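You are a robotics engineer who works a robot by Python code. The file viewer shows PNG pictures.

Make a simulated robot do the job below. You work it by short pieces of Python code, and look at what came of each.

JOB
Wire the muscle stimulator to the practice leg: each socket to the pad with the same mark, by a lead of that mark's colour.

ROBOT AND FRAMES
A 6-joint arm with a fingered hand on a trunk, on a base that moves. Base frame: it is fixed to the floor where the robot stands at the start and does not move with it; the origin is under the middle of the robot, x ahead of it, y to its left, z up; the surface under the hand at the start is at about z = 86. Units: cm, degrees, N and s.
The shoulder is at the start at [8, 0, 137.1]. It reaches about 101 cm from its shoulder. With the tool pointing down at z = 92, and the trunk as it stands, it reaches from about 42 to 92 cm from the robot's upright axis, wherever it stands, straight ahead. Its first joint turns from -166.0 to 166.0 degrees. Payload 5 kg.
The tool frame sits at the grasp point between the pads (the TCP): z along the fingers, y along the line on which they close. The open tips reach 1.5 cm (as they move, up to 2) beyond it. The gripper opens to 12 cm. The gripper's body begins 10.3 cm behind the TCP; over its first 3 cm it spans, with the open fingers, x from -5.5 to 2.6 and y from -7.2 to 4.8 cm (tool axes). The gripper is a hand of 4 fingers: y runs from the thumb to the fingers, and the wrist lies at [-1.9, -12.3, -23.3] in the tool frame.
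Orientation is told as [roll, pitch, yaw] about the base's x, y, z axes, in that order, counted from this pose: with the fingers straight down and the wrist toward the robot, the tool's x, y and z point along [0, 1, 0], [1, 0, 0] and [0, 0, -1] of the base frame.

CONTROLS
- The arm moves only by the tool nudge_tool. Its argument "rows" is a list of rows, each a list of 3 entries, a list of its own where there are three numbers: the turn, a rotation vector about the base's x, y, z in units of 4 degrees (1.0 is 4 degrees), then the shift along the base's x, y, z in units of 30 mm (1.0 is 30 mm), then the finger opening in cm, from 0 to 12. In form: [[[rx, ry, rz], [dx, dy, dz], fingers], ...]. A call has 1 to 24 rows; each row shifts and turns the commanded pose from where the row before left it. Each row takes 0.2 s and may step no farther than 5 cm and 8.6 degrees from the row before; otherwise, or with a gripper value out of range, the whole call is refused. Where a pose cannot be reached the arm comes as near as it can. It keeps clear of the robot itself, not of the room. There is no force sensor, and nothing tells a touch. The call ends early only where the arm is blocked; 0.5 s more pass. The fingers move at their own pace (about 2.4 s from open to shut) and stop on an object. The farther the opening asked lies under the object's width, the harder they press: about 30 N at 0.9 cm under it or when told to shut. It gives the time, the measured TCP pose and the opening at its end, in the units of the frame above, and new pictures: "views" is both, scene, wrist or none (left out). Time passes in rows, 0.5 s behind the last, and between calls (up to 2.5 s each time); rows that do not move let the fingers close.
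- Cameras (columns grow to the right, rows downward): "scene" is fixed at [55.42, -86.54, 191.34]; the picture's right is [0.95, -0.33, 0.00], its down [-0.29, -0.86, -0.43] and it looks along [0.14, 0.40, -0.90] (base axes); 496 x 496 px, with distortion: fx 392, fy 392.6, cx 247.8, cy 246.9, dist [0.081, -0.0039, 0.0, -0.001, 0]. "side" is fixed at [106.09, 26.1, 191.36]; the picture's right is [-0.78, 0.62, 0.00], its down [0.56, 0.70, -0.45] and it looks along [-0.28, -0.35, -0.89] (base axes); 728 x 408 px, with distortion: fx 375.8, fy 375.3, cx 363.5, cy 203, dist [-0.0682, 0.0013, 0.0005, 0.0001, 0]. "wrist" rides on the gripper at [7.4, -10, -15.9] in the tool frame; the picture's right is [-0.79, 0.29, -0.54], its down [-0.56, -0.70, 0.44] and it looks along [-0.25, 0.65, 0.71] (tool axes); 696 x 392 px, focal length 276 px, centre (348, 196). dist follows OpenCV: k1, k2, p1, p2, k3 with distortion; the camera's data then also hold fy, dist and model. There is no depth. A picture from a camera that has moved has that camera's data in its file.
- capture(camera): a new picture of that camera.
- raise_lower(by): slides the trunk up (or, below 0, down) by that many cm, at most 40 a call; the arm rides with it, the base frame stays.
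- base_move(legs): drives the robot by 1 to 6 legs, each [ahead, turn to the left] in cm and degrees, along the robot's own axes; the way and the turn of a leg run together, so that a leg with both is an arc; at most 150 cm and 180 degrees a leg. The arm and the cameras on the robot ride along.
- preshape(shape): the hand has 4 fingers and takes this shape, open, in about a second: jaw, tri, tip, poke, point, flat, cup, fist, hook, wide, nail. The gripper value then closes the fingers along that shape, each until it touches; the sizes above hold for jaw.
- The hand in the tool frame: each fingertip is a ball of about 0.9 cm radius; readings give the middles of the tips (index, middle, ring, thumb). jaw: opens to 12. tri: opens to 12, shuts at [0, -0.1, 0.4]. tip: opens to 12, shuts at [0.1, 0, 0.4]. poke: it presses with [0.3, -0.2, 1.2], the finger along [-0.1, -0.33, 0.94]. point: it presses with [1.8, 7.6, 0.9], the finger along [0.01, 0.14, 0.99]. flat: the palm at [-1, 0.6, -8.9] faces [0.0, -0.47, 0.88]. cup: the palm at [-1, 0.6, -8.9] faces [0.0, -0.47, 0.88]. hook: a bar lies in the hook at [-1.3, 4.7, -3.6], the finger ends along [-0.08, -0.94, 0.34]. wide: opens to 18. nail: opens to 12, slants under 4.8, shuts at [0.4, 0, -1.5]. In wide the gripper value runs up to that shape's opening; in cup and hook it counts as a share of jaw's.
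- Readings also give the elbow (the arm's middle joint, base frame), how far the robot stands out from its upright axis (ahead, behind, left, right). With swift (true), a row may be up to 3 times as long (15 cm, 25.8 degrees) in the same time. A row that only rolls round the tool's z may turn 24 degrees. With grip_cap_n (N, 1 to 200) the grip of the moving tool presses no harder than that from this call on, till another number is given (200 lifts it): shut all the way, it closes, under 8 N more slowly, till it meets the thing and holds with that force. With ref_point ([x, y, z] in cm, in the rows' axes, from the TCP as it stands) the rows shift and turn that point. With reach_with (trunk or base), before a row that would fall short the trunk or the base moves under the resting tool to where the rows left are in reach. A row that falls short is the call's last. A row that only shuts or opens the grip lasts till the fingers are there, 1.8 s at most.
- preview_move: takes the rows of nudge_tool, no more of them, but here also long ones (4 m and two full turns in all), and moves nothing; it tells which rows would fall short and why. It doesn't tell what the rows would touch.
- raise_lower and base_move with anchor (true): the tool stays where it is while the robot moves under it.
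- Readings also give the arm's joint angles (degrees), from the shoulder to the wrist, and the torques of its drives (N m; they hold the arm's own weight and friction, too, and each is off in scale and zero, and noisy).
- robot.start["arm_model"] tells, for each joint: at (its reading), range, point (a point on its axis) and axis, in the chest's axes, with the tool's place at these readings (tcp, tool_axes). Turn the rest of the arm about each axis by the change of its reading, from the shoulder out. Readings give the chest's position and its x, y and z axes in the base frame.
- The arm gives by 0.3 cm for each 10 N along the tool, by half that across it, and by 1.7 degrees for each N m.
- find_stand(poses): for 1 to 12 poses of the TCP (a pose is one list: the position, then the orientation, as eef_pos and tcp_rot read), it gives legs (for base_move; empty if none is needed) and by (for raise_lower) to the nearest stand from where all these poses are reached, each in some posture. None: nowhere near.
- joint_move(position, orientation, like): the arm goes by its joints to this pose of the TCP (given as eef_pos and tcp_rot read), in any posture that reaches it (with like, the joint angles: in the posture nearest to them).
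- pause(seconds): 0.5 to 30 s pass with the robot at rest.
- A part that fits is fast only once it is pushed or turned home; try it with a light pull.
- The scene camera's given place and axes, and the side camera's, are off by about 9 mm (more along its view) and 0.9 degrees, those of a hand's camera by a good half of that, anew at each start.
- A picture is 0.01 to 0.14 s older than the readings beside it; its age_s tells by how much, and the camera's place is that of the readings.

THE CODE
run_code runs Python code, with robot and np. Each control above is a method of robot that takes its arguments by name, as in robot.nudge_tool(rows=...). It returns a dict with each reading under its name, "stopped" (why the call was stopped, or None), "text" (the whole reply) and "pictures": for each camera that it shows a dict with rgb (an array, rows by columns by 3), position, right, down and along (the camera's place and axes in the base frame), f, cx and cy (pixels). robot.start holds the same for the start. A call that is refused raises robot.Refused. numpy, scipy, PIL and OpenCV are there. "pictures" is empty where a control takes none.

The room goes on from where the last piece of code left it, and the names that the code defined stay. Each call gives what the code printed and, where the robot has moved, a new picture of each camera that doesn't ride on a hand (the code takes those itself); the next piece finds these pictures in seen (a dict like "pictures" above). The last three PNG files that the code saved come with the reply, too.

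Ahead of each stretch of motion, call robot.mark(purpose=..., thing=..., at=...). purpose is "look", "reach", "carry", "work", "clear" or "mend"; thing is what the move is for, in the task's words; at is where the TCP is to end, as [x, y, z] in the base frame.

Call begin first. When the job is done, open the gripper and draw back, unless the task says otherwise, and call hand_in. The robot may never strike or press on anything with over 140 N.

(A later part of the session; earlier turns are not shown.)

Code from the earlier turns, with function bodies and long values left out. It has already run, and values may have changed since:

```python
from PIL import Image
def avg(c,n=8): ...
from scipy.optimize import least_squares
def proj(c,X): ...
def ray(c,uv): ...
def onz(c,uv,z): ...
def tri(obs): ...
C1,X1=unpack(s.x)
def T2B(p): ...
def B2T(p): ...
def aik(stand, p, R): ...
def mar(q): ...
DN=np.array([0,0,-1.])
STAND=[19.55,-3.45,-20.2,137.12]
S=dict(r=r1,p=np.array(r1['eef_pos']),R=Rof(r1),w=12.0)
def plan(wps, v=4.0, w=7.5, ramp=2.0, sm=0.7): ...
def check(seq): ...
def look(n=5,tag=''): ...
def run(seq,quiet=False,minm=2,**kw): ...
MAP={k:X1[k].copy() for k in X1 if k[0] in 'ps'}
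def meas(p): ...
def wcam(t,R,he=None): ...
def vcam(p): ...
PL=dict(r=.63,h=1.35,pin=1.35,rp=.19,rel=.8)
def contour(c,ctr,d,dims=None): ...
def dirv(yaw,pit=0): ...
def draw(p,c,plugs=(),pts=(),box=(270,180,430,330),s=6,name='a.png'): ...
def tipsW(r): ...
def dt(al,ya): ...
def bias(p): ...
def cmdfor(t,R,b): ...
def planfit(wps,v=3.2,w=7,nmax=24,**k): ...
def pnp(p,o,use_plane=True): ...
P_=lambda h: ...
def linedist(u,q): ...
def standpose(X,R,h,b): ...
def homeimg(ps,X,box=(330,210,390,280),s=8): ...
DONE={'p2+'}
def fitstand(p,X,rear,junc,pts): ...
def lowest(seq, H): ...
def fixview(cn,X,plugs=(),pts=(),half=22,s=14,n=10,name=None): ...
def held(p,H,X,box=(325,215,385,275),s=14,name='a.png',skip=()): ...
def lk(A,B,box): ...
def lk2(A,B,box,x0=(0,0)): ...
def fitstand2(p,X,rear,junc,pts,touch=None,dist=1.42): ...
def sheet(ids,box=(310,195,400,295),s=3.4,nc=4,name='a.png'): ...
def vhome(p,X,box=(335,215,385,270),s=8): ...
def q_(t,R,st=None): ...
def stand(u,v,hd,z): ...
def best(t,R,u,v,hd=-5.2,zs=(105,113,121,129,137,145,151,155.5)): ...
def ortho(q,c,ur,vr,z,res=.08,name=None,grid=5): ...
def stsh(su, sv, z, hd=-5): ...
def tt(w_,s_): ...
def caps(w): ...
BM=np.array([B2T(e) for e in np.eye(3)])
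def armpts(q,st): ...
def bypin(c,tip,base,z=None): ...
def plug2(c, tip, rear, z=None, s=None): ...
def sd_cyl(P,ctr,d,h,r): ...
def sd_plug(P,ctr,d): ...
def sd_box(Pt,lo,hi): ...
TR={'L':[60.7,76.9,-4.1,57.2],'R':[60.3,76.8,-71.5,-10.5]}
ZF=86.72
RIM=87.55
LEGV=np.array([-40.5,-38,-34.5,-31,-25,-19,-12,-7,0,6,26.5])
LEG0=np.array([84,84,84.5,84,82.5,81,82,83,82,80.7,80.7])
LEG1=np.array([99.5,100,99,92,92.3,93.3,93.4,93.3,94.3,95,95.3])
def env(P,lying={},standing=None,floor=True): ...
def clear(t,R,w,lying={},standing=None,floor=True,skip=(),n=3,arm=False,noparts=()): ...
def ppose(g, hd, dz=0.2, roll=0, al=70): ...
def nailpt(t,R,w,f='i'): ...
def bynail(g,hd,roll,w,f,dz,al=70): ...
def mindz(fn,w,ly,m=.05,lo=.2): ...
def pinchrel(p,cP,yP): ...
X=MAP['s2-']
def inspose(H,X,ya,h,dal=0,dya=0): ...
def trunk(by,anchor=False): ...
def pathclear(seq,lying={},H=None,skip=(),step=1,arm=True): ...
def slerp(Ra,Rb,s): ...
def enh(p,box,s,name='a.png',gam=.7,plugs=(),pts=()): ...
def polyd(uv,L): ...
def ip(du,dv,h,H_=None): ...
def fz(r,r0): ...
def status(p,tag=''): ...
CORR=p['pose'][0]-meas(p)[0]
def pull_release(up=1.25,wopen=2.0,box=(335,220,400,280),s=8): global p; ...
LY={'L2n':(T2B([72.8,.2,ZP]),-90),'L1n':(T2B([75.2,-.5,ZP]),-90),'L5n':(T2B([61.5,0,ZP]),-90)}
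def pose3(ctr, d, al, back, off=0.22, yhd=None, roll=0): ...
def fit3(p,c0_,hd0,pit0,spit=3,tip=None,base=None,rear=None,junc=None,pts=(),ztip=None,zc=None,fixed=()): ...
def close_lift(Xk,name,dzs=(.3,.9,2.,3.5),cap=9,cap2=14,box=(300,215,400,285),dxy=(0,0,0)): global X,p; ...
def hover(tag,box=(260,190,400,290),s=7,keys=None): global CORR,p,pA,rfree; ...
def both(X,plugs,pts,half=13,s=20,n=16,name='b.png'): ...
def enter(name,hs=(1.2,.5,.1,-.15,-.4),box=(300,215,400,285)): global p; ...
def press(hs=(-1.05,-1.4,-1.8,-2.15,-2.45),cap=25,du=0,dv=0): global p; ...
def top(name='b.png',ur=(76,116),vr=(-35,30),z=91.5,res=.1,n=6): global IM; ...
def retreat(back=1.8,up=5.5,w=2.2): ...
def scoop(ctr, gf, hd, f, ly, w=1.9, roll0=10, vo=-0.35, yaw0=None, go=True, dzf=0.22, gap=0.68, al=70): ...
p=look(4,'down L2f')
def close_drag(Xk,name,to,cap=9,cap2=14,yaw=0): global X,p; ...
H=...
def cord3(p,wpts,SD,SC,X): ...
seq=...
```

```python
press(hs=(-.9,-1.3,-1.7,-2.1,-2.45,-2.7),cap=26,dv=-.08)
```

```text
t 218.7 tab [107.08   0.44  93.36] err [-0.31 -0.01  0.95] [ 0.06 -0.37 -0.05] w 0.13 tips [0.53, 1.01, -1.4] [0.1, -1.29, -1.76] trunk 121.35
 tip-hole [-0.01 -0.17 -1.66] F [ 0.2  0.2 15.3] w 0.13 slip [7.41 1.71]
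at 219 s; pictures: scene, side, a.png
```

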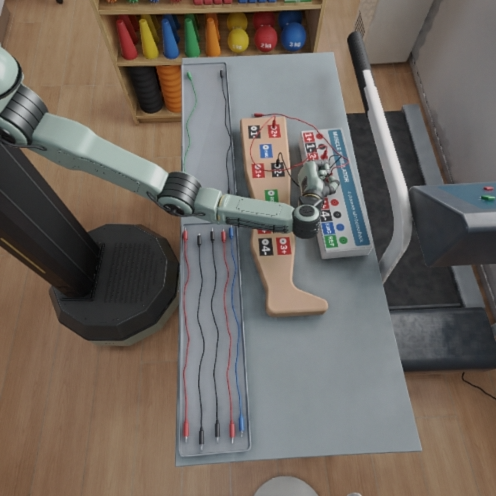

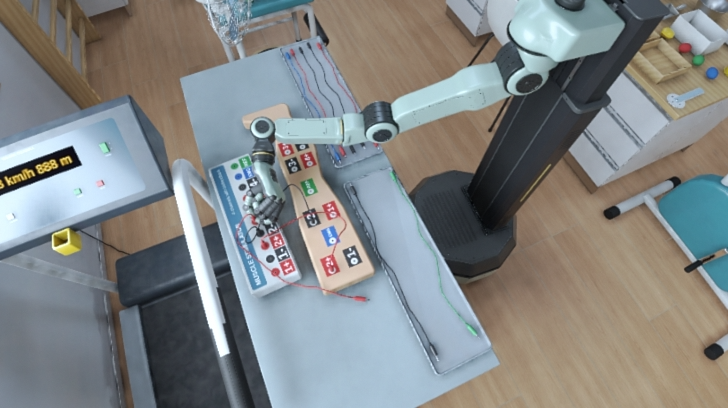

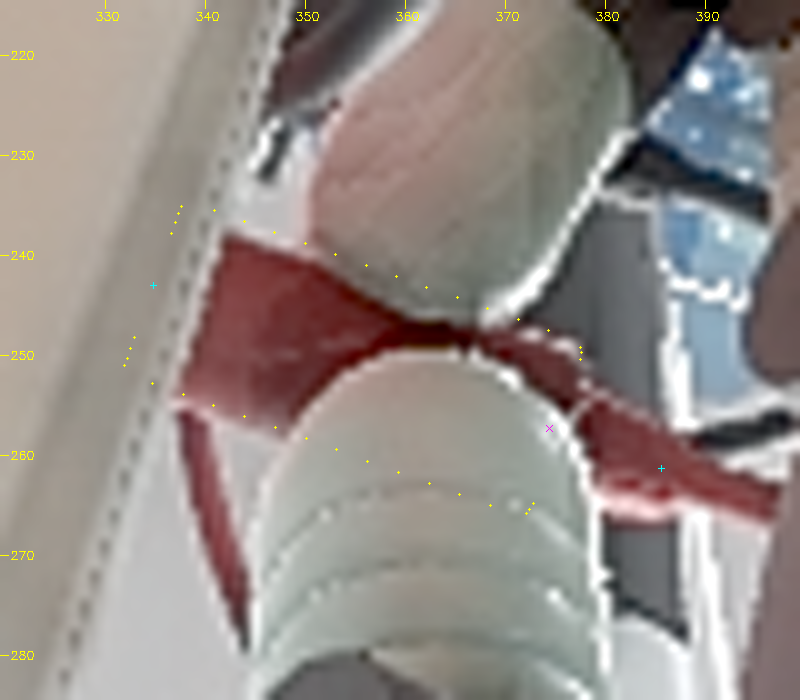

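```python
pull_release(up=1.4)
IM=dict(scene=avg('scene',12),side=avg('side',12)); G=T2B([85,32,87.8])
Image.fromarray(np.hstack([fixview(cn,G,[],[],half=18,s=14,n=12) for cn in('side','scene')])).save('b.png')
print([proj(C1[cn],G)[0].round() for cn in('side','scene')])
```

```text
t 219.5 tab [107.11   0.43  93.51] err [-0.27 -0.02 -0.3 ] [-0.09  0.11 -0.14] w 0.11 tips [0.57, 0.89, -1.37] [0.38, -1.31, -1.68] trunk 121.32
pull F [ 1.5 -0.3 -3.3] rise 0.15
t 220.4 tab [107.07   0.44  93.48] err [-0.32 -0.01 -0.03] [-0.04  0.03 -0.24] w 0.65 tips [0.5, 1.34, -1.24] [0.23, -1.66, -1.64] trunk 121.34
[array([367., 296.]), array([252., 112.])]
at 220 s; pictures: scene, side, a.png, b.png
```

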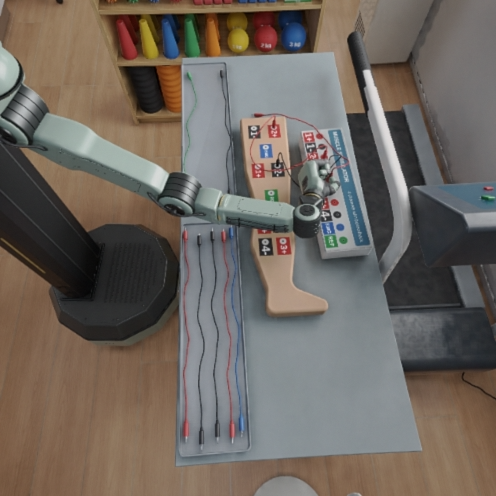

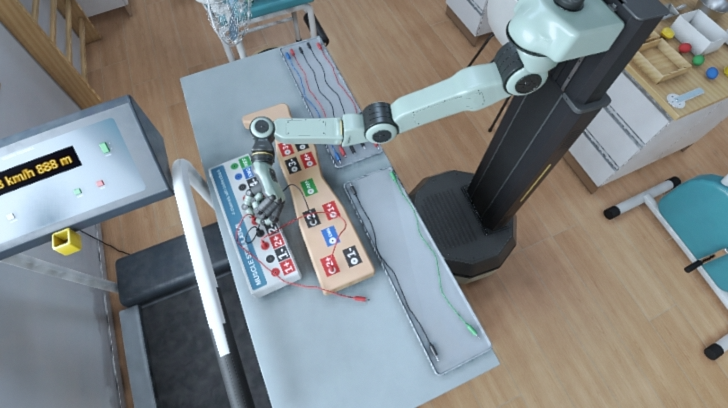

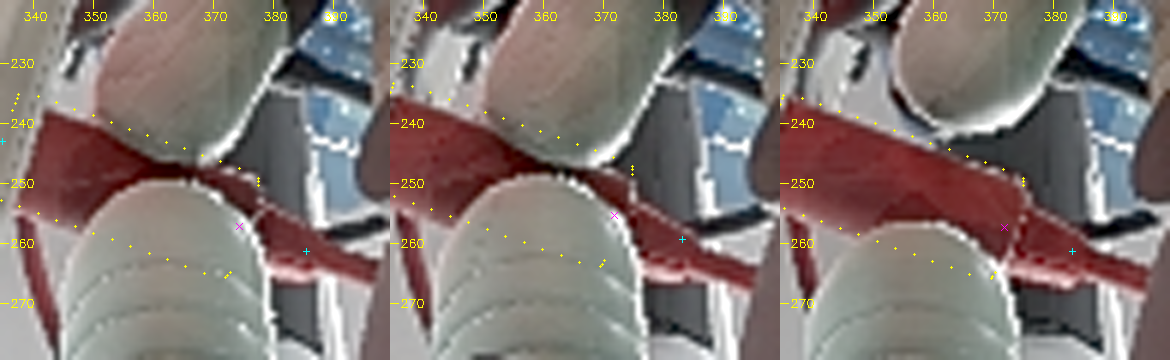

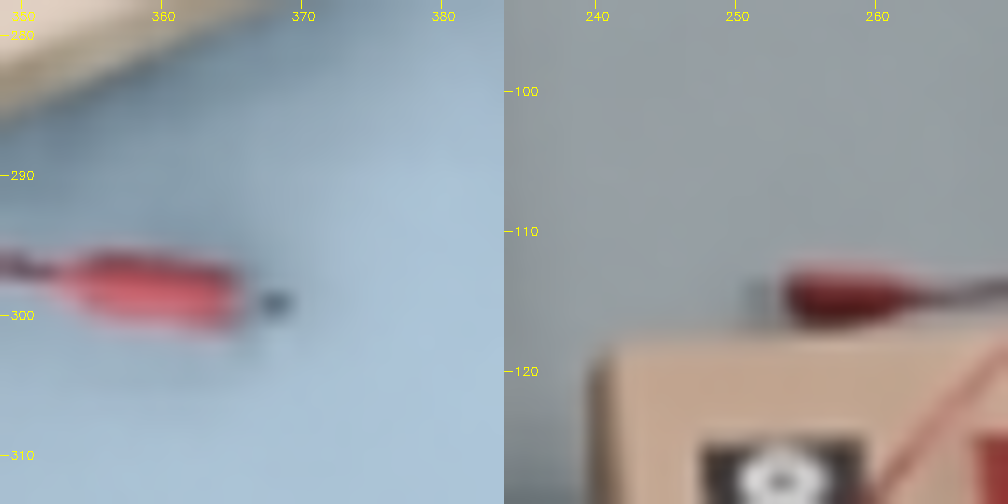

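```python
DONE.add('s3+')
def tri2(s_,c_): return tri([(C1['side'],s_),(C1['scene'],c_)])
A=tri2((369.2,299.3),(250.4,114.8)); B_=tri2((352.5,297.2),(263,114.9)); Cc=tri2((360.3,298.4),(257.1,114.85)); d=(A-B_)/np.linalg.norm(A-B_)
print(B2T(A),B2T(B_),B2T(Cc),np.linalg.norm(A-B_),B2T(d)); hd=np.degrees(np.arctan2(*B2T(d)[[1,0]])); pit=np.degrees(np.arcsin(d[2])); print(hd,pit)
cN3=Cc; dN=d
for z in(135,141):
  STAND[3]=z
  for dh in(-45,-30,-15,0,15):
    for al in(70,80):
        t,R=pose3(cN3,dN,al,.55,.2,yhd=hd+dh); print(z,round(hd+dh),al,round(mar(aik(STAND,t,R))),clear(t,R,2,LY,arm=True))
  for ya in(45,60,75):
        t,R=inspose(H,MAP['p3+'],ya,-1.8,1); q=aik(STAND,t,R); print('   ins',ya,None if q is None else q.round(),round(mar(q)),clear(t,R,.5,LY,arm=True))
STAND[3]=S['r']['chest position'][2]
```

```text
[84.5  32.63 86.03] [88.67 30.6  87.83] [86.75 31.59 86.95] 4.974070292587378 [-0.84  0.41 -0.36]
153.98408274992454 -21.131090894268198
135 109 70 40 [(-0.49, 'table', 'idx1'), (0.34, 'leg', 'ring'), (3.96, 'p2+', 'palm')]
135 109 80 39 [(-0.5, 'table', 'idx1'), (0.89, 'leg', 'ring'), (4.77, 'rimL', 'th2')]
135 124 70 41 [(-0.49, 'table', 'idx1'), (0.41, 'leg', 'th2'), (4.51, 'p2+', 'palm')]
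135 124 80 41 [(-0.5, 'table', 'idx1'), (0.93, 'leg', 'th2'), (5.26, 'rimL', 'th2')]
135 139 70 39 [(-0.55, 'leg', 'th2'), (-0.49, 'table', 'idx1'), (4.82, 'p2+', 'palm')]
135 139 80 42 [(-0.5, 'table', 'idx1'), (-0.14, 'leg', 'th2'), (6.01, 'rimL', 'th2')]
135 154 70 35 [(-1.24, 'leg', 'th2'), (-0.49, 'table', 'idx1'), (4.9, 'p2+', 'wrist')]
135 154 80 39 [(-0.96, 'leg', 'th2'), (-0.5, 'table', 'idx1'), (6.27, 'p2+', 'thenar')]
135 169 70 31 [(-1.47, 'leg', 'th2'), (-0.49, 'table', 'idx1'), (4.11, 'p2+', 'wrist')]
135 169 80 35 [(-1.37, 'leg', 'th2'), (-0.5, 'table', 'idx1'), (5.11, 'p2+', 'th2')]
   ins 45 [  16.    7.  101.   26.  -37. -101.] 46 [(0.6, 'leg', 'idx1'), (2.57, 'table', 'cam'), (3.88, 'rimR', 'cam')]
   ins 60 [  24.   10.   98.   52.  -50. -126.] 46 [(0.6, 'leg', 'idx1'), (2.57, 'table', 'cam'), (6.44, 'rimR', 'cam')]
   ins 75 [  30.   16.   90.   65.  -66. -140.] 32 [(0.6, 'leg', 'idx1'), (2.57, 'table', 'cam'), (5.69, 'rimR', 'cam')]
141 109 70 49 [(-0.49, 'table', 'idx1'), (0.34, 'leg', 'ring'), (3.96, 'p2+', 'palm')]
141 109 80 48 [(-0.5, 'table', 'idx1'), (0.89, 'leg', 'ring'), (4.77, 'rimL', 'th2')]
141 124 70 50 [(-0.49, 'table', 'idx1'), (0.41, 'leg', 'th2'), (4.51, 'p2+', 'palm')]
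141 124 80 51 [(-0.5, 'table', 'idx1'), (0.93, 'leg', 'th2'), (5.26, 'rimL', 'th2')]
141 139 70 48 [(-0.55, 'leg', 'th2'), (-0.49, 'table', 'idx1'), (4.82, 'p2+', 'palm')]
141 139 80 51 [(-0.5, 'table', 'idx1'), (-0.14, 'leg', 'th2'), (6.01, 'rimL', 'th2')]
141 154 70 44 [(-1.24, 'leg', 'th2'), (-0.49, 'table', 'idx1'), (4.9, 'p2+', 'wrist')]
141 154 80 48 [(-0.96, 'leg', 'th2'), (-0.5, 'table', 'idx1'), (6.27, 'p2+', 'thenar')]
141 169 70 39 [(-1.47, 'leg', 'th2'), (-0.49, 'table', 'idx1'), (4.11, 'p2+', 'wrist')]
141 169 80 43 [(-1.37, 'leg', 'th2'), (-0.5, 'table', 'idx1'), (5.11, 'p2+', 'th2')]
   ins 45 [  16.    6.   92.   34.  -28. -110.] 55 [(0.6, 'leg', 'idx1'), (2.57, 'table', 'cam'), (3.88, 'rimR', 'cam')]
   ins 60 [  24.    9.   89.   59.  -44. -137.] 35 [(0.6, 'leg', 'idx1'), (2.57, 'table', 'cam'), (6.44, 'rimR', 'cam')]
   ins 75 [  30.   15.   81.   70.  -62. -151.] 21 [(0.6, 'leg', 'idx1'), (2.57, 'table', 'cam'), (5.69, 'rimR', 'cam')]
at 220 s; pictures: none, as the robot has not moved
```

```python
ZT=86.05
def env(P,lying={},standing=None,floor=True):
    Pt=P@BM; o={}
    for k,(u0,u1,v0,v1) in TR.items():
        w=.22; o['rim'+k]=np.minimum.reduce([sd_box(Pt,(u0-w,v0,80),(u0+w,v1,RIM)),sd_box(Pt,(u1-w,v0,80),(u1+w,v1,RIM)),sd_box(Pt,(u0,v0-w,80),(u1,v0+w,RIM)),sd_box(Pt,(u0,v1-w,80),(u1,v1+w,RIM))])
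    if floor: o['table']=np.minimum.reduce([sd_box(Pt,(59.6,-73.5,80),(117,61.4,ZT))]+[sd_box(Pt,(a,c,80),(b_,d,ZF)) for a,b_,c,d in TR.values()])
    a=np.interp(Pt[:,1],LEGV,LEG0); b=np.interp(Pt[:,1],LEGV,LEG1); q=np.c_[np.abs(Pt[:,0]-(a+b)/2)-(b-a)/2,np.abs(Pt[:,1]+7)-33.7,Pt[:,2]-91.11]
    o['leg']=np.linalg.norm(np.maximum(q,0),axis=1)+np.minimum(q.max(1),0)
    o['stim']=sd_box(Pt+np.outer((Pt[:,1])*.036,[1,0,0]),(100.2,-24.2,80),(113.8,20,91.89))
    o['rail']=sd_box(Pt,(119,-40,80),(124,70,103.5))
    for k,(c_,y) in lying.items(): o[k]=sd_plug(P,c_,dirv(y))
    for k in (DONE if standing is None else standing): o[k]=sd_plug(P,MAP[k]+[0,0,1.37],DN)
    return o
r=run(plan(retreat(),v=3,ramp=1)); pV=look(3,'above s3+'); r=trunk(15)
th,Rh=pose3(cN3,dN,72,.5,.2,yhd=125); th=th+T2B([0,.8,5.5])
robot.mark(purpose='reach',thing='red lead, second plug',at=[float(x) for x in th-[0,0,5.5]])
seq=planfit([(T2B([93,22,109]),slerp(S['R'],Rh,.65),2.3),(th+T2B([0,1,5]),slerp(S['R'],Rh,.97),2.4),(th,Rh,2.4,.6)],v=3.5,w=7,ramp=2.5); print(check(seq),pathclear(seq,LY))
r=run(seq)
p=look(6,'hov L2n'); enh(p,(260,200,420,340),6,gam=.8,plugs=[(cN3,dN)]);
t0,R0=meas(pV); pV['pose']=(t0+CORR,R0); draw(pV,vcam(pV),[(MAP[k]+[0,0,1.37],DN) for k in DONE],[],(200,150,360,290),4,'b.png');
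```

```text
t 222.1 tab [105.62  -0.29  98.81] err [-0.18  0.13 -0.2 ] [-0.09  0.11 -0.24] w 2.26 tips [0.42, 2.21, -1.44] [0.27, -2.11, -1.69] trunk 121.34
t 224.4 trunk 136.09 tab [105.7   -0.5  113.66] err [-0.11 -0.07 -0.35] w 2.26 None
(20, 'margin', np.float64(23.0), 'min|q6|', 80, 'maxstep', 11) ((2.61, 'leg', 'th1'), 19)
t 228.7 tab [87.22 31.97 91.04] err [-0.25  0.07 -0.2 ] [-0.16 -0.24 -0.2 ] w 2.26 tips [0.42, 2.21, -1.44] [0.28, -2.27, -1.71] trunk 136.09
at 229 s; pictures: scene, side, a.png, b.png
```

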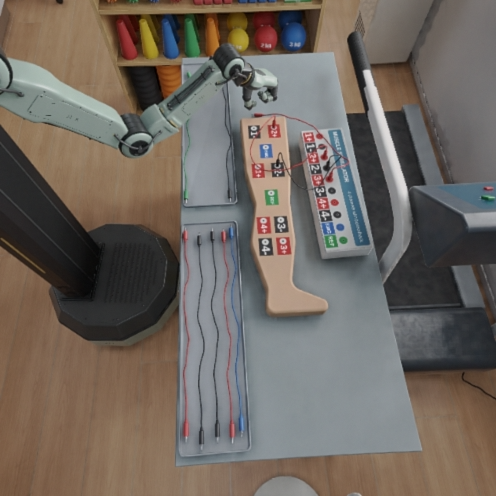

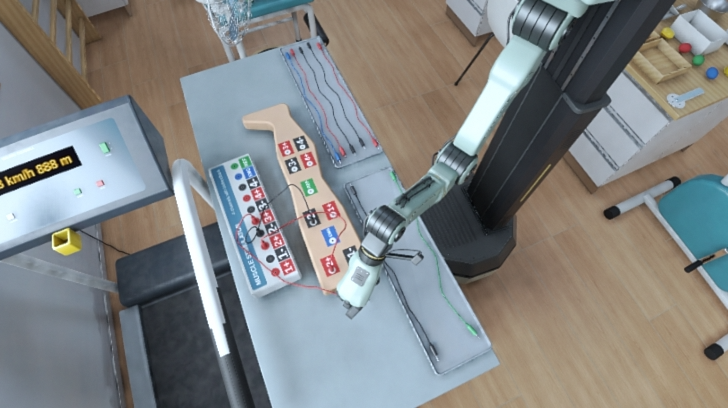

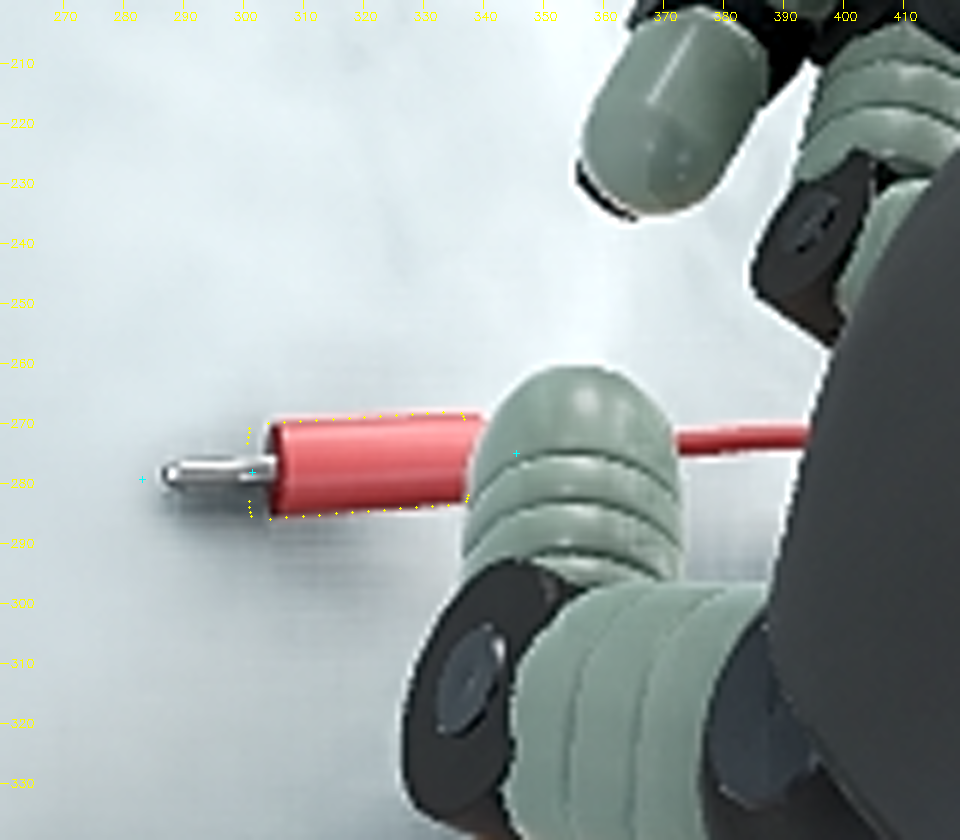

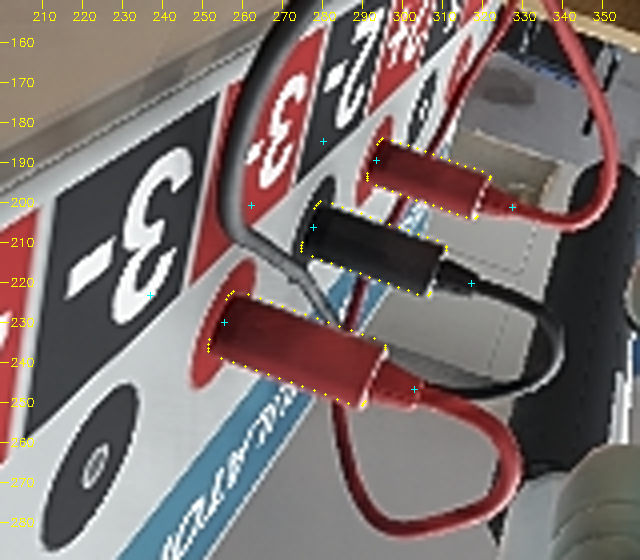

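```python
cN3,dN=fit3(p,cN3,154,-21,4,tip=(286,278.3),base=(305.2,277.4),pts=[(306,269.9),(338,268.2),(306,285),(336,282.8)],ztip=(86.3,.25),fixed=[('side',(360.3,298.4),0,1.),('scene',(257.1,114.85),0,1.),('side',(369.2,299.3),2.75,1.2),('side',(352.5,297.2),-2.15,1.2),('scene',(263,114.9),-2.15,1.2)])
print(B2T(onz(vcam(p),[(286,278.3)],86.25)))
Image.fromarray(draw(p,vcam(p),[(cN3,dN)],[T2B([u,26.7,91.11]) for u in(82,86,90,94)],(200,160,560,392),2.6,None)).save('a.png')
for yh in(122,127,132):
    t,R=pose3(cN3,dN,71,.5,.2,yhd=yh); print(yh,clear(t,R,2.2,LY,arm=True))
```

```text
plug [86.92 31.53 87.07] [153.37 -19.96] sd [0.09 0.04 0.18 0.99 3.43] worst 1.9
[[84.54 32.7  86.25]]
122 [(0.27, 'table', 'idx1'), (0.47, 'leg', 'th2'), (4.4, 'p2+', 'palm')]
127 [(0.11, 'leg', 'th2'), (0.27, 'table', 'idx1'), (4.52, 'p2+', 'palm')]
132 [(-0.23, 'leg', 'th2'), (0.27, 'table', 'idx1'), (4.63, 'p2+', 'palm')]
at 229 s; pictures: a.png
```

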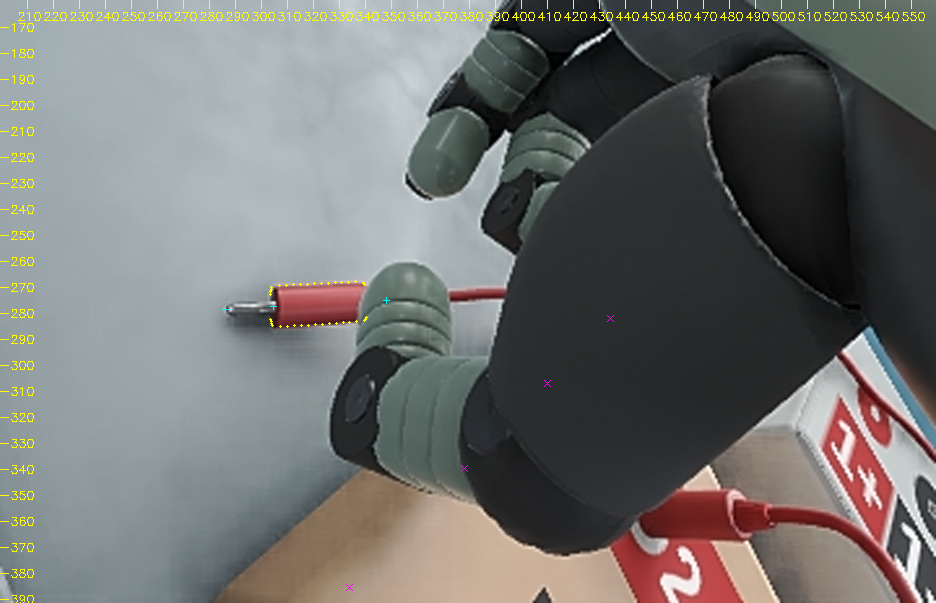

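```python
for z in(86.05,88.5,91.11): print(z,B2T(onz(vcam(p),[(284,390),(342,340)],z)))
enh(p,(270,320,400,392),7,gam=1.2,pts=[T2B([u,26.7,91.11]) for u in(82,84,86)]+[T2B([u,26.7,86.05]) for u in(82,84,86,88)]);
```

```text
86.05 [[81.32 26.51 86.05]
 [86.73 26.45 86.05]]
88.5 [[80.48 27.36 88.5 ]
 [85.23 27.3  88.5 ]]
91.11 [[79.59 28.26 91.11]
 [83.63 28.21 91.11]]
at 229 s; pictures: a.png
```

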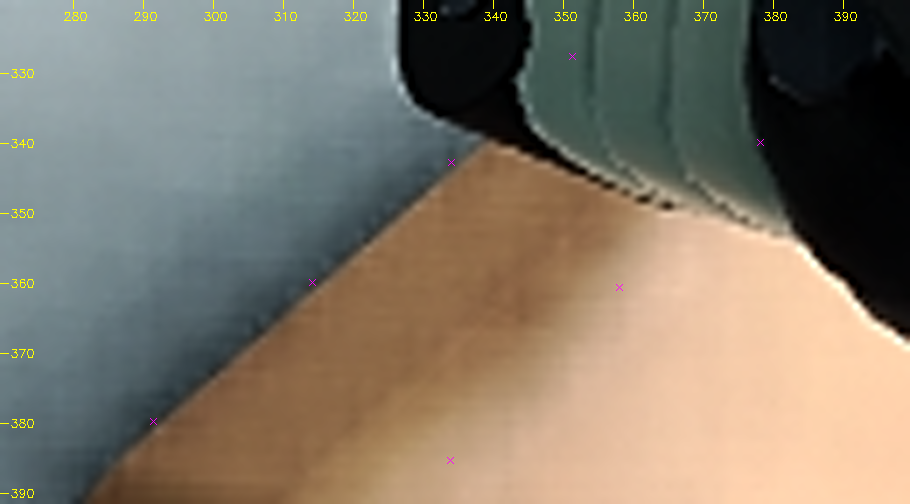

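```python
b=bias(p); t,R=pose3(cN3,dN,71,.5,.2,yhd=123); t=t+R[:,1]*.15; tc,Rc=cmdfor(t,R,(b[0]*[.7,.7,.4],b[1]))
seq=plan([(tc+T2B([0,.3,1.5]),Rc,2.3),(tc,Rc,2.3,.45)],v=2,ramp=1.2); r=run(seq); print(tipsW(r))
p=look(3,'down L2n'); enh(p,(300,205,400,285),7,gam=.8,plugs=[(cN3,dN)]);
```

```text
t 230.2 tab [87.74 31.19 85.79] err [-0.17  0.11 -0.07] [-0.12  0.15 -0.25] w 2.26 tips [0.42, 2.21, -1.44] [0.28, -2.27, -1.71] trunk 136.09
[[89.36 32.76 87.21]
 [85.67 30.22 87.51]]
at 230 s; pictures: scene, side, a.png
```

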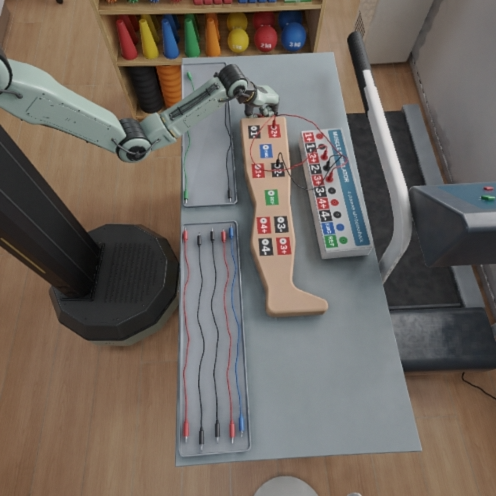

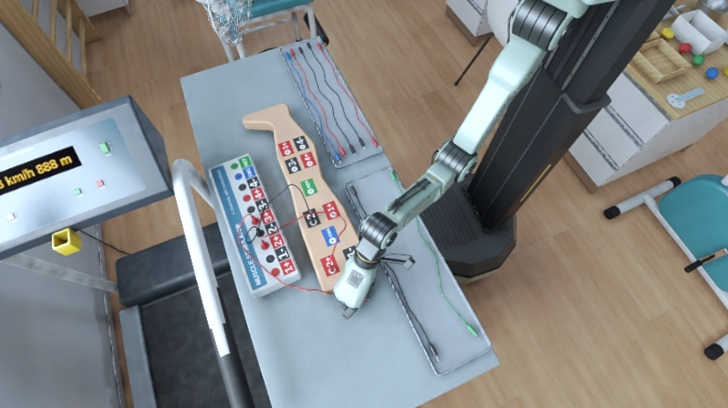

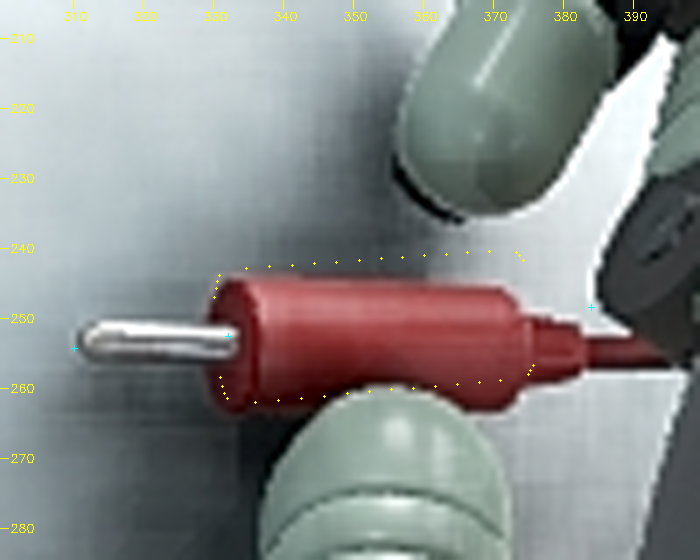

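```python
c2,d2=fit3(p,cN3,150,-14,8,tip=(310.3,253.4),base=(333.0,253.4),junc=(382.5,254.3),pts=[(336,244.3),(369,245.4),(335,263.2),(345,263.2),(369,263.2)],ztip=(86.25,.1))
t0,R0=meas(p); g=t0+R0@np.array([.38,-.08,-1.6]); v=g-c2; print('along %.2f'%(v@d2),'perp',R0.T@(v-d2*(v@d2)),'d tool',R0.T@d2)
enh(p,(300,225,400,285),7,gam=.8,plugs=[(c2,d2)]);
```

```text
plug [86.93 31.37 86.87] [149.44 -14.23] sd [0.06 0.03 0.08 0.54 1.29] worst 1.4
along -0.51 perp [ 0.24  0.23 -0.45] d tool [ 0.87 -0.43  0.24]
at 230 s; pictures: a.png
```

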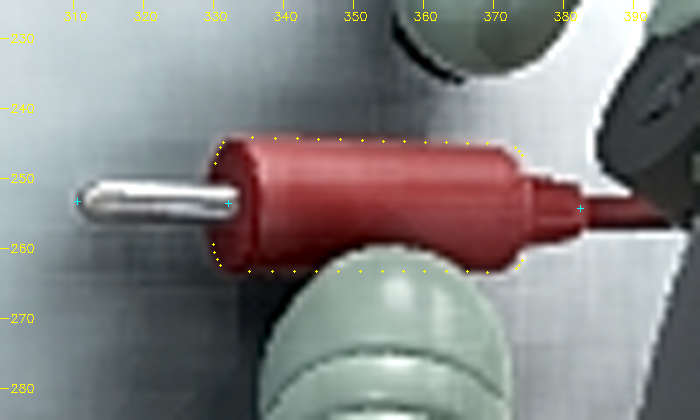

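```python
r=run([(S['p']+[0,0,-.28],S['R'],2.2)],quiet=True)
close_lift('p3+','red lead plug to pad 3+',dzs=(.3,.9,2.,4,6.5),dxy=(0,.8,0))
```

```text
t 232.3 tab [87.69 31.12 85.49] err [-0.22  0.03 -0.09] [-0.07  0.07 -0.35] w 0.63 tips [0.39, 1.05, -1.55] [0.31, -1.5, -1.7] trunk 136.08
[87.03 87.19]
t 233.8 tab [87.72 32.   91.86] err [-0.2   0.12 -0.22] [-0.07  0.07 -0.15] w 0.61 tips [0.39, 1.05, -1.55] [0.31, -1.5, -1.7] trunk 136.08
at 234 s; pictures: scene, side, a.png
```

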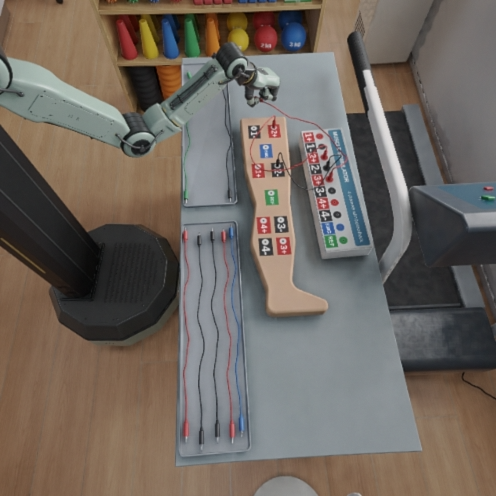

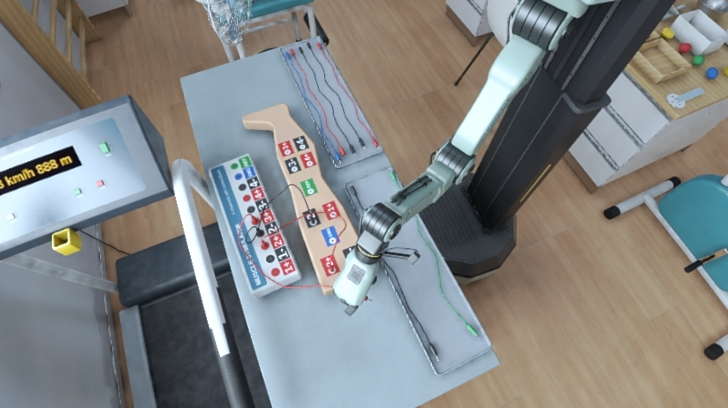

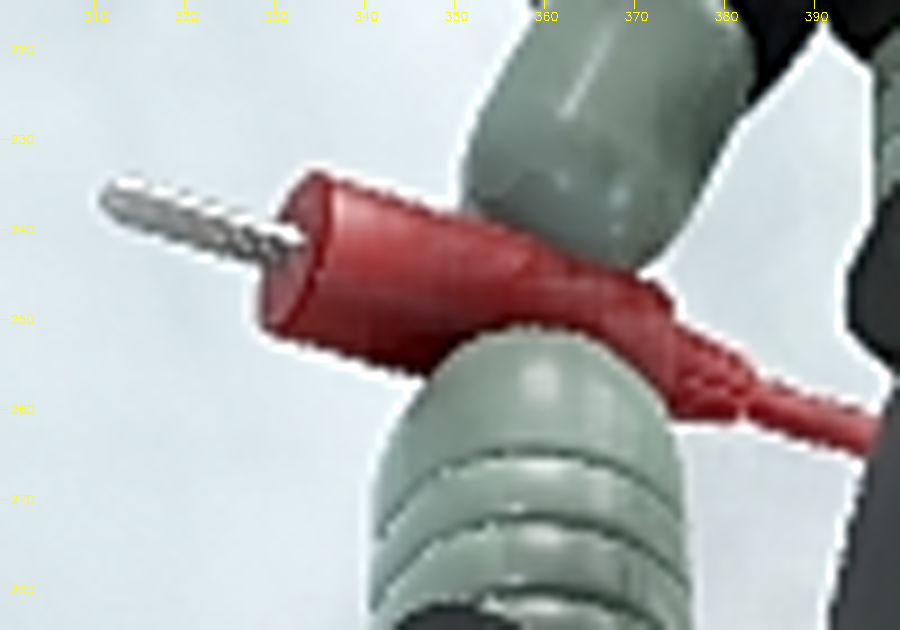

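```python
def ringd(c,ctr,d,q):
    e1=np.cross(d,[.3,.8,.5]); e1/=np.linalg.norm(e1); e2=np.cross(d,e1); a=np.radians(np.arange(0,361,6))
    return polyd(q,proj(c,ctr+PL['r']*(np.outer(np.cos(a),e1)+np.outer(np.sin(a),e2))))
def fith(p,tip=None,base=None,junc=None,pts=(),front=(),rear=(),al0=71,ya0=-4,sal=3,sya=6,yc=-.23,syc=.06):
    c0=wcam(np.zeros(3),np.eye(3)); x=np.r_[.8,-.3,-1.05,al0,ya0]
    def rs(y):
        d=dt(*y[3:]); u=contour(c0,y[:3],d)[0]; pin=y[:3]+d*((np.array([.4,0,-1.5])-y[:3])@d); r=[[linedist(u,q)/.3 for q in pts]]
        for q,s_,sg in((junc,-2.15,.7),(tip,2.75,.4),(base,1.37,.7)):
            if q is not None: r.append((proj(c0,y[:3]+d*s_)[0]-q)/sg)
        if len(front): r.append(ringd(c0,y[:3]+1.37*d,d,front)/.3)
        if len(rear): r.append(ringd(c0,y[:3]-1.37*d,d,rear)/.3)
        r.append([(pin[1]-yc)/syc,(y[3]-al0)/sal,(y[4]-ya0)/sya]); return np.concatenate(r)
    s=least_squares(rs,x,loss='soft_l1'); x=s.x; d=dt(*x[3:]); sd=np.sqrt(np.diag(np.linalg.inv(s.jac.T@s.jac)))
    out=dict(c=x[:3],d=d,al=x[3],ya=x[4],tip=x[:3]+d*2.75); pin=(x[:3]-[.4,-.2,-1.52]); out['back']=pin@d
    print('in hand',x,'sd',sd,'tip',out['tip'],'worst %.1f back %.2f off %.2f'%(np.abs(s.fun).max(),pin@d,np.linalg.norm(pin-d*(pin@d)))); return out
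H=fith(p,tip=(310.5,236.4),base=(332.3,242.5),junc=(382.3,259),pts=[(338,234.3),(350,238),(333,252.3),(345,256.2),(371,245.3)],front=[(328.5,246.8),(331.2,237.5),(336.3,238),(335.2,244.5),(332.5,249.8)],al0=78,ya0=-9,sal=5)
YA=55; DAL=3; DYA=3
t,R=inspose(H,X,YA,2.4,DAL,DYA); print(clear(*inspose(H,X,YA,-.5,DAL,DYA),.5,LY,arm=True))
R0=S['R']; seq=planfit([(T2B([90,27,108]),slerp(R0,R,.15),0.),(T2B([96,10,125]),slerp(R0,R,.45),0.),(T2B([94,-12,122]),slerp(R0,R,.8),0.),(t+[0,0,8],R,0.),(t,R,0.,.7)],v=4.2,w=7,ramp=2); print(check(seq),pathclear(seq,LY))
```

```text
in hand [  0.89  -0.41  -1.32  82.76 -12.86] sd [0.05 0.08 0.13 1.1  0.77] tip [ 3.55 -1.02 -0.98] worst 3.1 back 0.54 off 0.16
[(-0.69, 'table', 'cam'), (0.99, 'leg', 'thenar'), (4.38, 'rimR', 'cam')]
(23, 'margin', np.float64(12.3), 'min|q6|', 34, 'maxstep', 13) ((2.21, 'table', 'cam'), 22)
at 234 s; pictures: none, as the robot has not moved
```

```python
DAL=6; DYA=6; t,R=inspose(H,X,YA,2.6,DAL,DYA)
seq=planfit([(T2B([90,27,108]),slerp(R0,R,.15),0.),(T2B([96,10,125]),slerp(R0,R,.45),0.),(T2B([94,-12,122]),slerp(R0,R,.8),0.),(t+[0,0,8],R,0.),(t,R,0.,.7)],v=4.2,w=7,ramp=2); print(check(seq),pathclear(seq,LY))
r=run(seq)
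hover('hov p3+',box=(260,200,400,290),s=7)
top(ur=(72,116),vr=(-35,28),z=91.5,res=.1,n=4)
```

```text
(23, 'margin', np.float64(11.0), 'min|q6|', 38, 'maxstep', 11) ((3.79, 'table', 'cam'), 22)
t 239.0 tab [ 91.56 -20.44  96.91] err [-0.13 -0.08 -0.12] [ 0.12  0.11 -0.08] w 0.4 tips [0.62, 1.02, -1.38] [0.31, -1.56, -1.6] trunk 136.08
   p3+ [272.21 223.22] [ 0.66 -0.21] r 0.97 n 41 rms 0.037 con 80
   p4+ [321.35  83.49] [0.84 0.17] r 1.00 n 48 rms 0.018 con 106
   p4- [262.14 231.72] [ 0.78 -0.26] r 1.01 n 48 rms 0.014 con 124
pnp ['p3+', 'p4+', 'p4-'] [-0.08  0.16 -0.05] res 0.7
tip-hole [-0.28  0.11  2.46] bias [-0.28  0.1  -0.14]
at 239 s; pictures: scene, side, a.png, b.png
```

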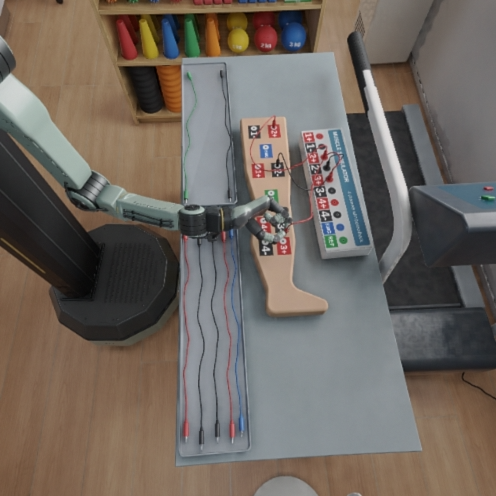

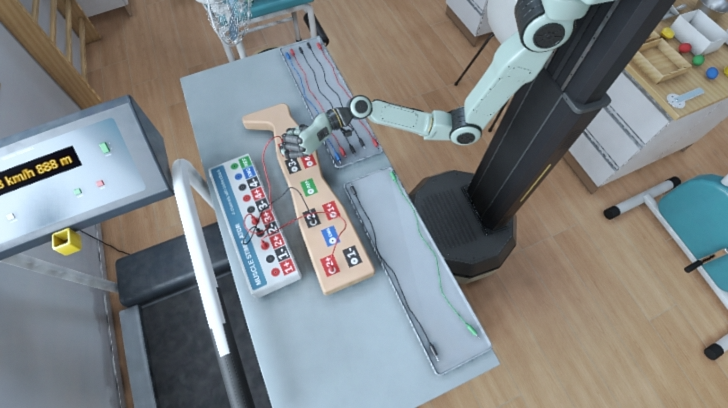

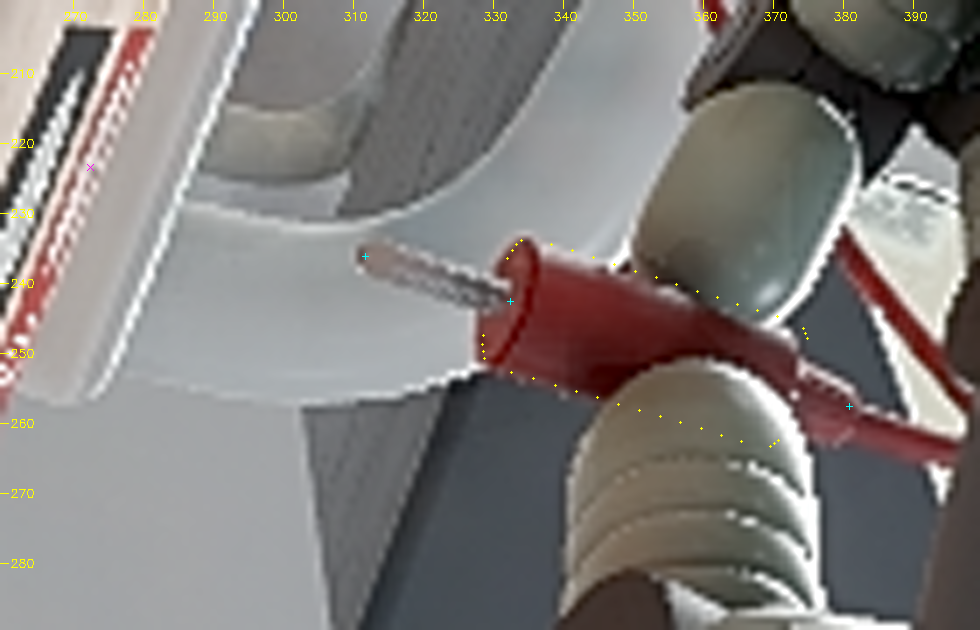

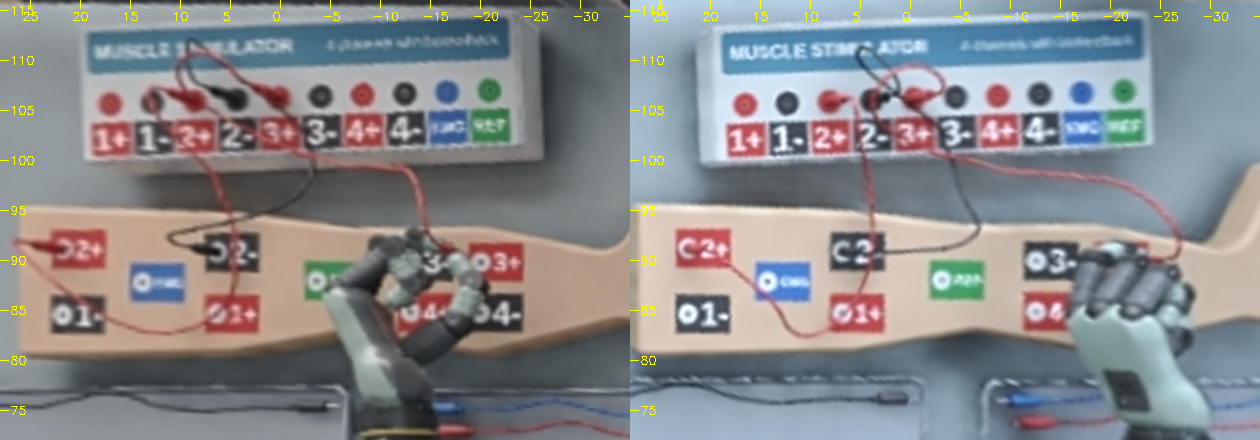

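```python
H=fith(p,tip=(310.3,235.8),base=(331.8,242.8),junc=(381.8,259.3),pts=[(338,235.2),(349,238.8),(333,252.9),(344,256.4),(371,248)],front=[(327.5,247),(330.5,237.5),(336,238),(334.8,244.7),(332,250.3)],al0=80,ya0=-10,sal=5)
t0,R0=p['pose']; print('tip-hole',B2T(t0+R0@H['tip']-X),'dir',B2T(R0@H['d']))
enh(p,(303,225,393,272),11,gam=.8,plugs=[(t0+R0@H['c'],R0@H['d'])])
fixview('scene',X+[0,0,3],[(t0+R0@H['c'],R0@H['d'])],[X,MAP['p4-'],MAP['p3-']],half=14,s=22,n=20,name='b.png');
```

```text
in hand [  0.86  -0.37  -1.12  85.51 -12.27] sd [0.05 0.07 0.12 1.23 0.75] tip [ 3.54 -0.96 -0.91] worst 4.7 back 0.51 off 0.37
tip-hole [-0.19  0.11  2.46] dir [-0.18  0.01 -0.98]
at 239 s; pictures: a.png, b.png
```

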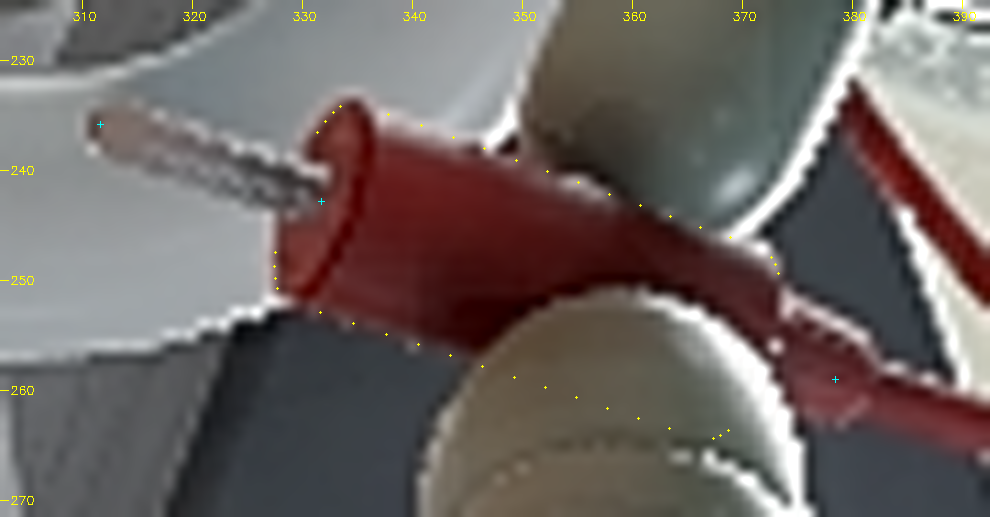

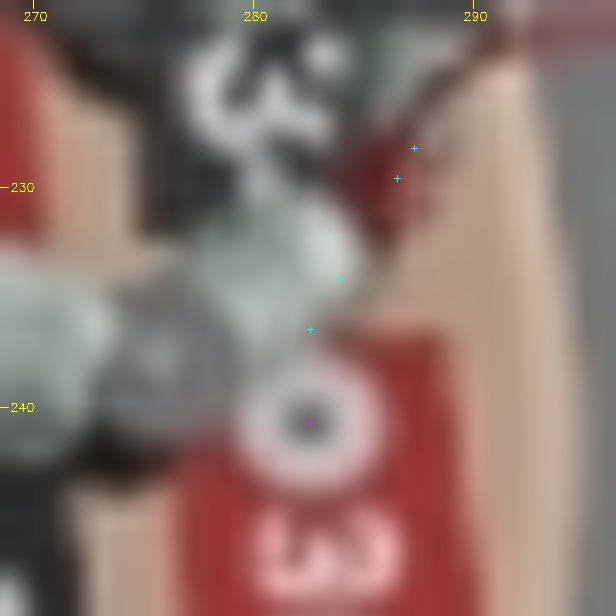

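```python
H=fith(p,tip=(310.5,235.8),base=(331.8,242.8),junc=(380.3,259.3),pts=[(338,235.0),(349,238.6),(333,252.9),(344,256.4),(371,247.3)],front=[(327.5,247),(330.5,237.5),(335.4,238),(334.2,244.5)],al0=80,ya0=-10,sal=1.5)
b=bias(p); DAL=6; DYA=5
enter('red lead plug into pad 3+',hs=(1.7,.9,.3,-.05,-.3,-.5)); print(clear(*p['pose'],.5,LY))
```

```text
in hand [  0.86  -0.36  -1.12  82.62 -11.04] sd [0.04 0.07 0.11 1.22 0.86] tip [ 3.54 -0.89 -0.77] worst 2.4 back 0.53 off 0.35
(6, 'margin', np.float64(38.1), 'min|q6|', 36, 'maxstep', 2) [(-0.5, 'table', 'cam'), (0.15, 'leg', 'thenar'), (4.84, 'rimR', 'cam')]
t 240.5 tab [ 91.61 -20.33  94.07] err [-0.14  0.09 -0.01] [ 0.29 -0.1  -0.2 ] w 0.39 tips [0.62, 1.02, -1.38] [0.23, -1.47, -1.6] trunk 136.09
 tip-hole [ 0.04  0.09 -0.41] F [1.4 0.2 2.3] w 0.39 slip [-74.63 -61.5 ]
rear [-0.04  0.04]
[(0.95, 'table', 'cam'), (1.62, 'leg', 'thenar'), (5.0, 'rimR', 'cam')]
at 240 s; pictures: scene, side, a.png
```

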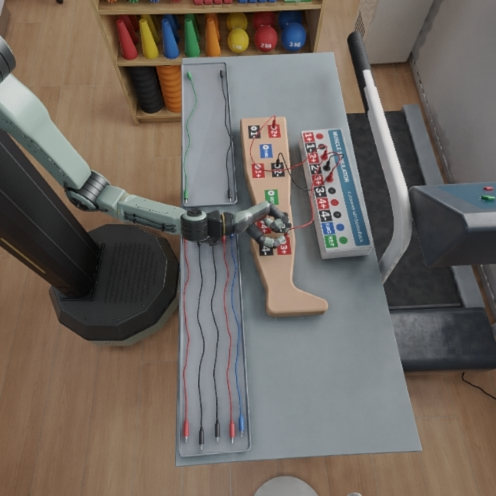

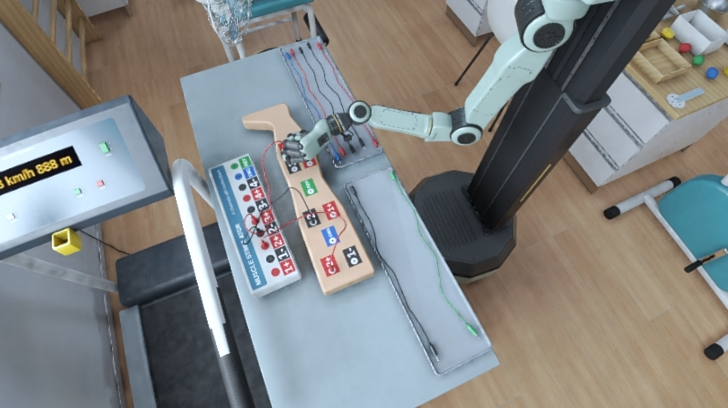

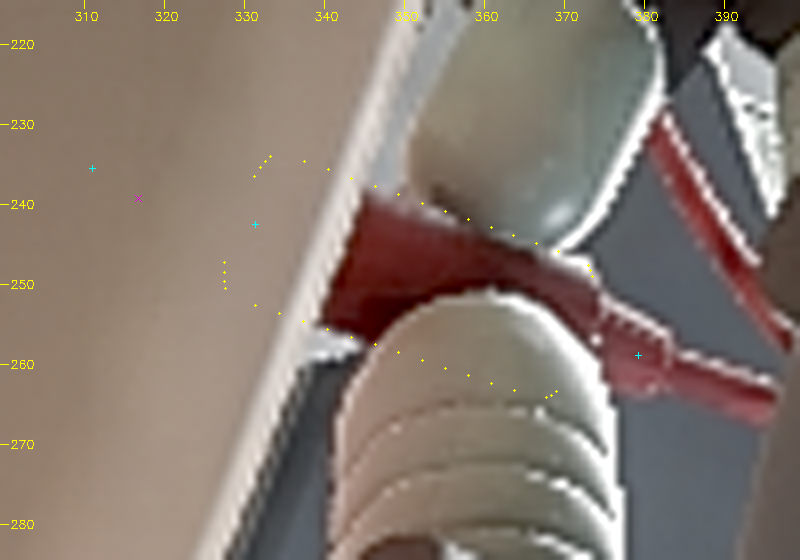

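```python
def Hturn(H,al,ya):
    P=H['c']-H['back']*H['d']; d=dt(al,ya); c=P+H['back']*d; return dict(c=c,d=d,al=al,ya=ya,tip=c+2.75*d,back=H['back'])
def pivot(al,ya,hs):
    global H,DAL,DYA
    H0=H; D0=(DAL,DYA); seq=[]
    for i,h in enumerate(hs):
        s=(i+1)/len(hs); H=Hturn(H0,H0['al']+(al-H0['al'])*s,H0['ya']+(ya-H0['ya'])*s); DAL=D0[0]*(1-s); DYA=D0[1]*(1-s); seq.append(ip(0,0,h))
    print(check(seq),pathclear(seq,LY)); return run(seq)
r=pivot(72,-5,(-.6,-.7,-.8,-.9,-1.0))
p=look(3,'pivoted'); t0,R0=status(p); print(clear(t0,R0,.5,LY))
enh(p,(320,215,400,285),9,gam=.6,plugs=[(t0+R0@H['c'],R0@H['d'])],pts=[X]);
```

```text
(5, 'margin', np.float64(39.9), 'min|q6|', 37, 'maxstep', 2) ((1.25, 'table', 'cam'), 0)
t 241.9 tab [ 91.15 -20.41  93.57] err [-0.17  0.04  0.06] [ 0.12 -0.25 -0.22] w 0.32 tips [0.58, 0.85, -1.37] [0.32, -1.38, -1.8] trunk 136.09
 tip-hole [ 0.03  0.09 -0.9 ] F [-0.2  0.6  3.6] w 0.32 slip [1.95 0.39]
[(1.5, 'leg', 'th1'), (2.01, 'table', 'cam'), (6.05, 'rimR', 'cam')]
at 242 s; pictures: scene, side, a.png
```

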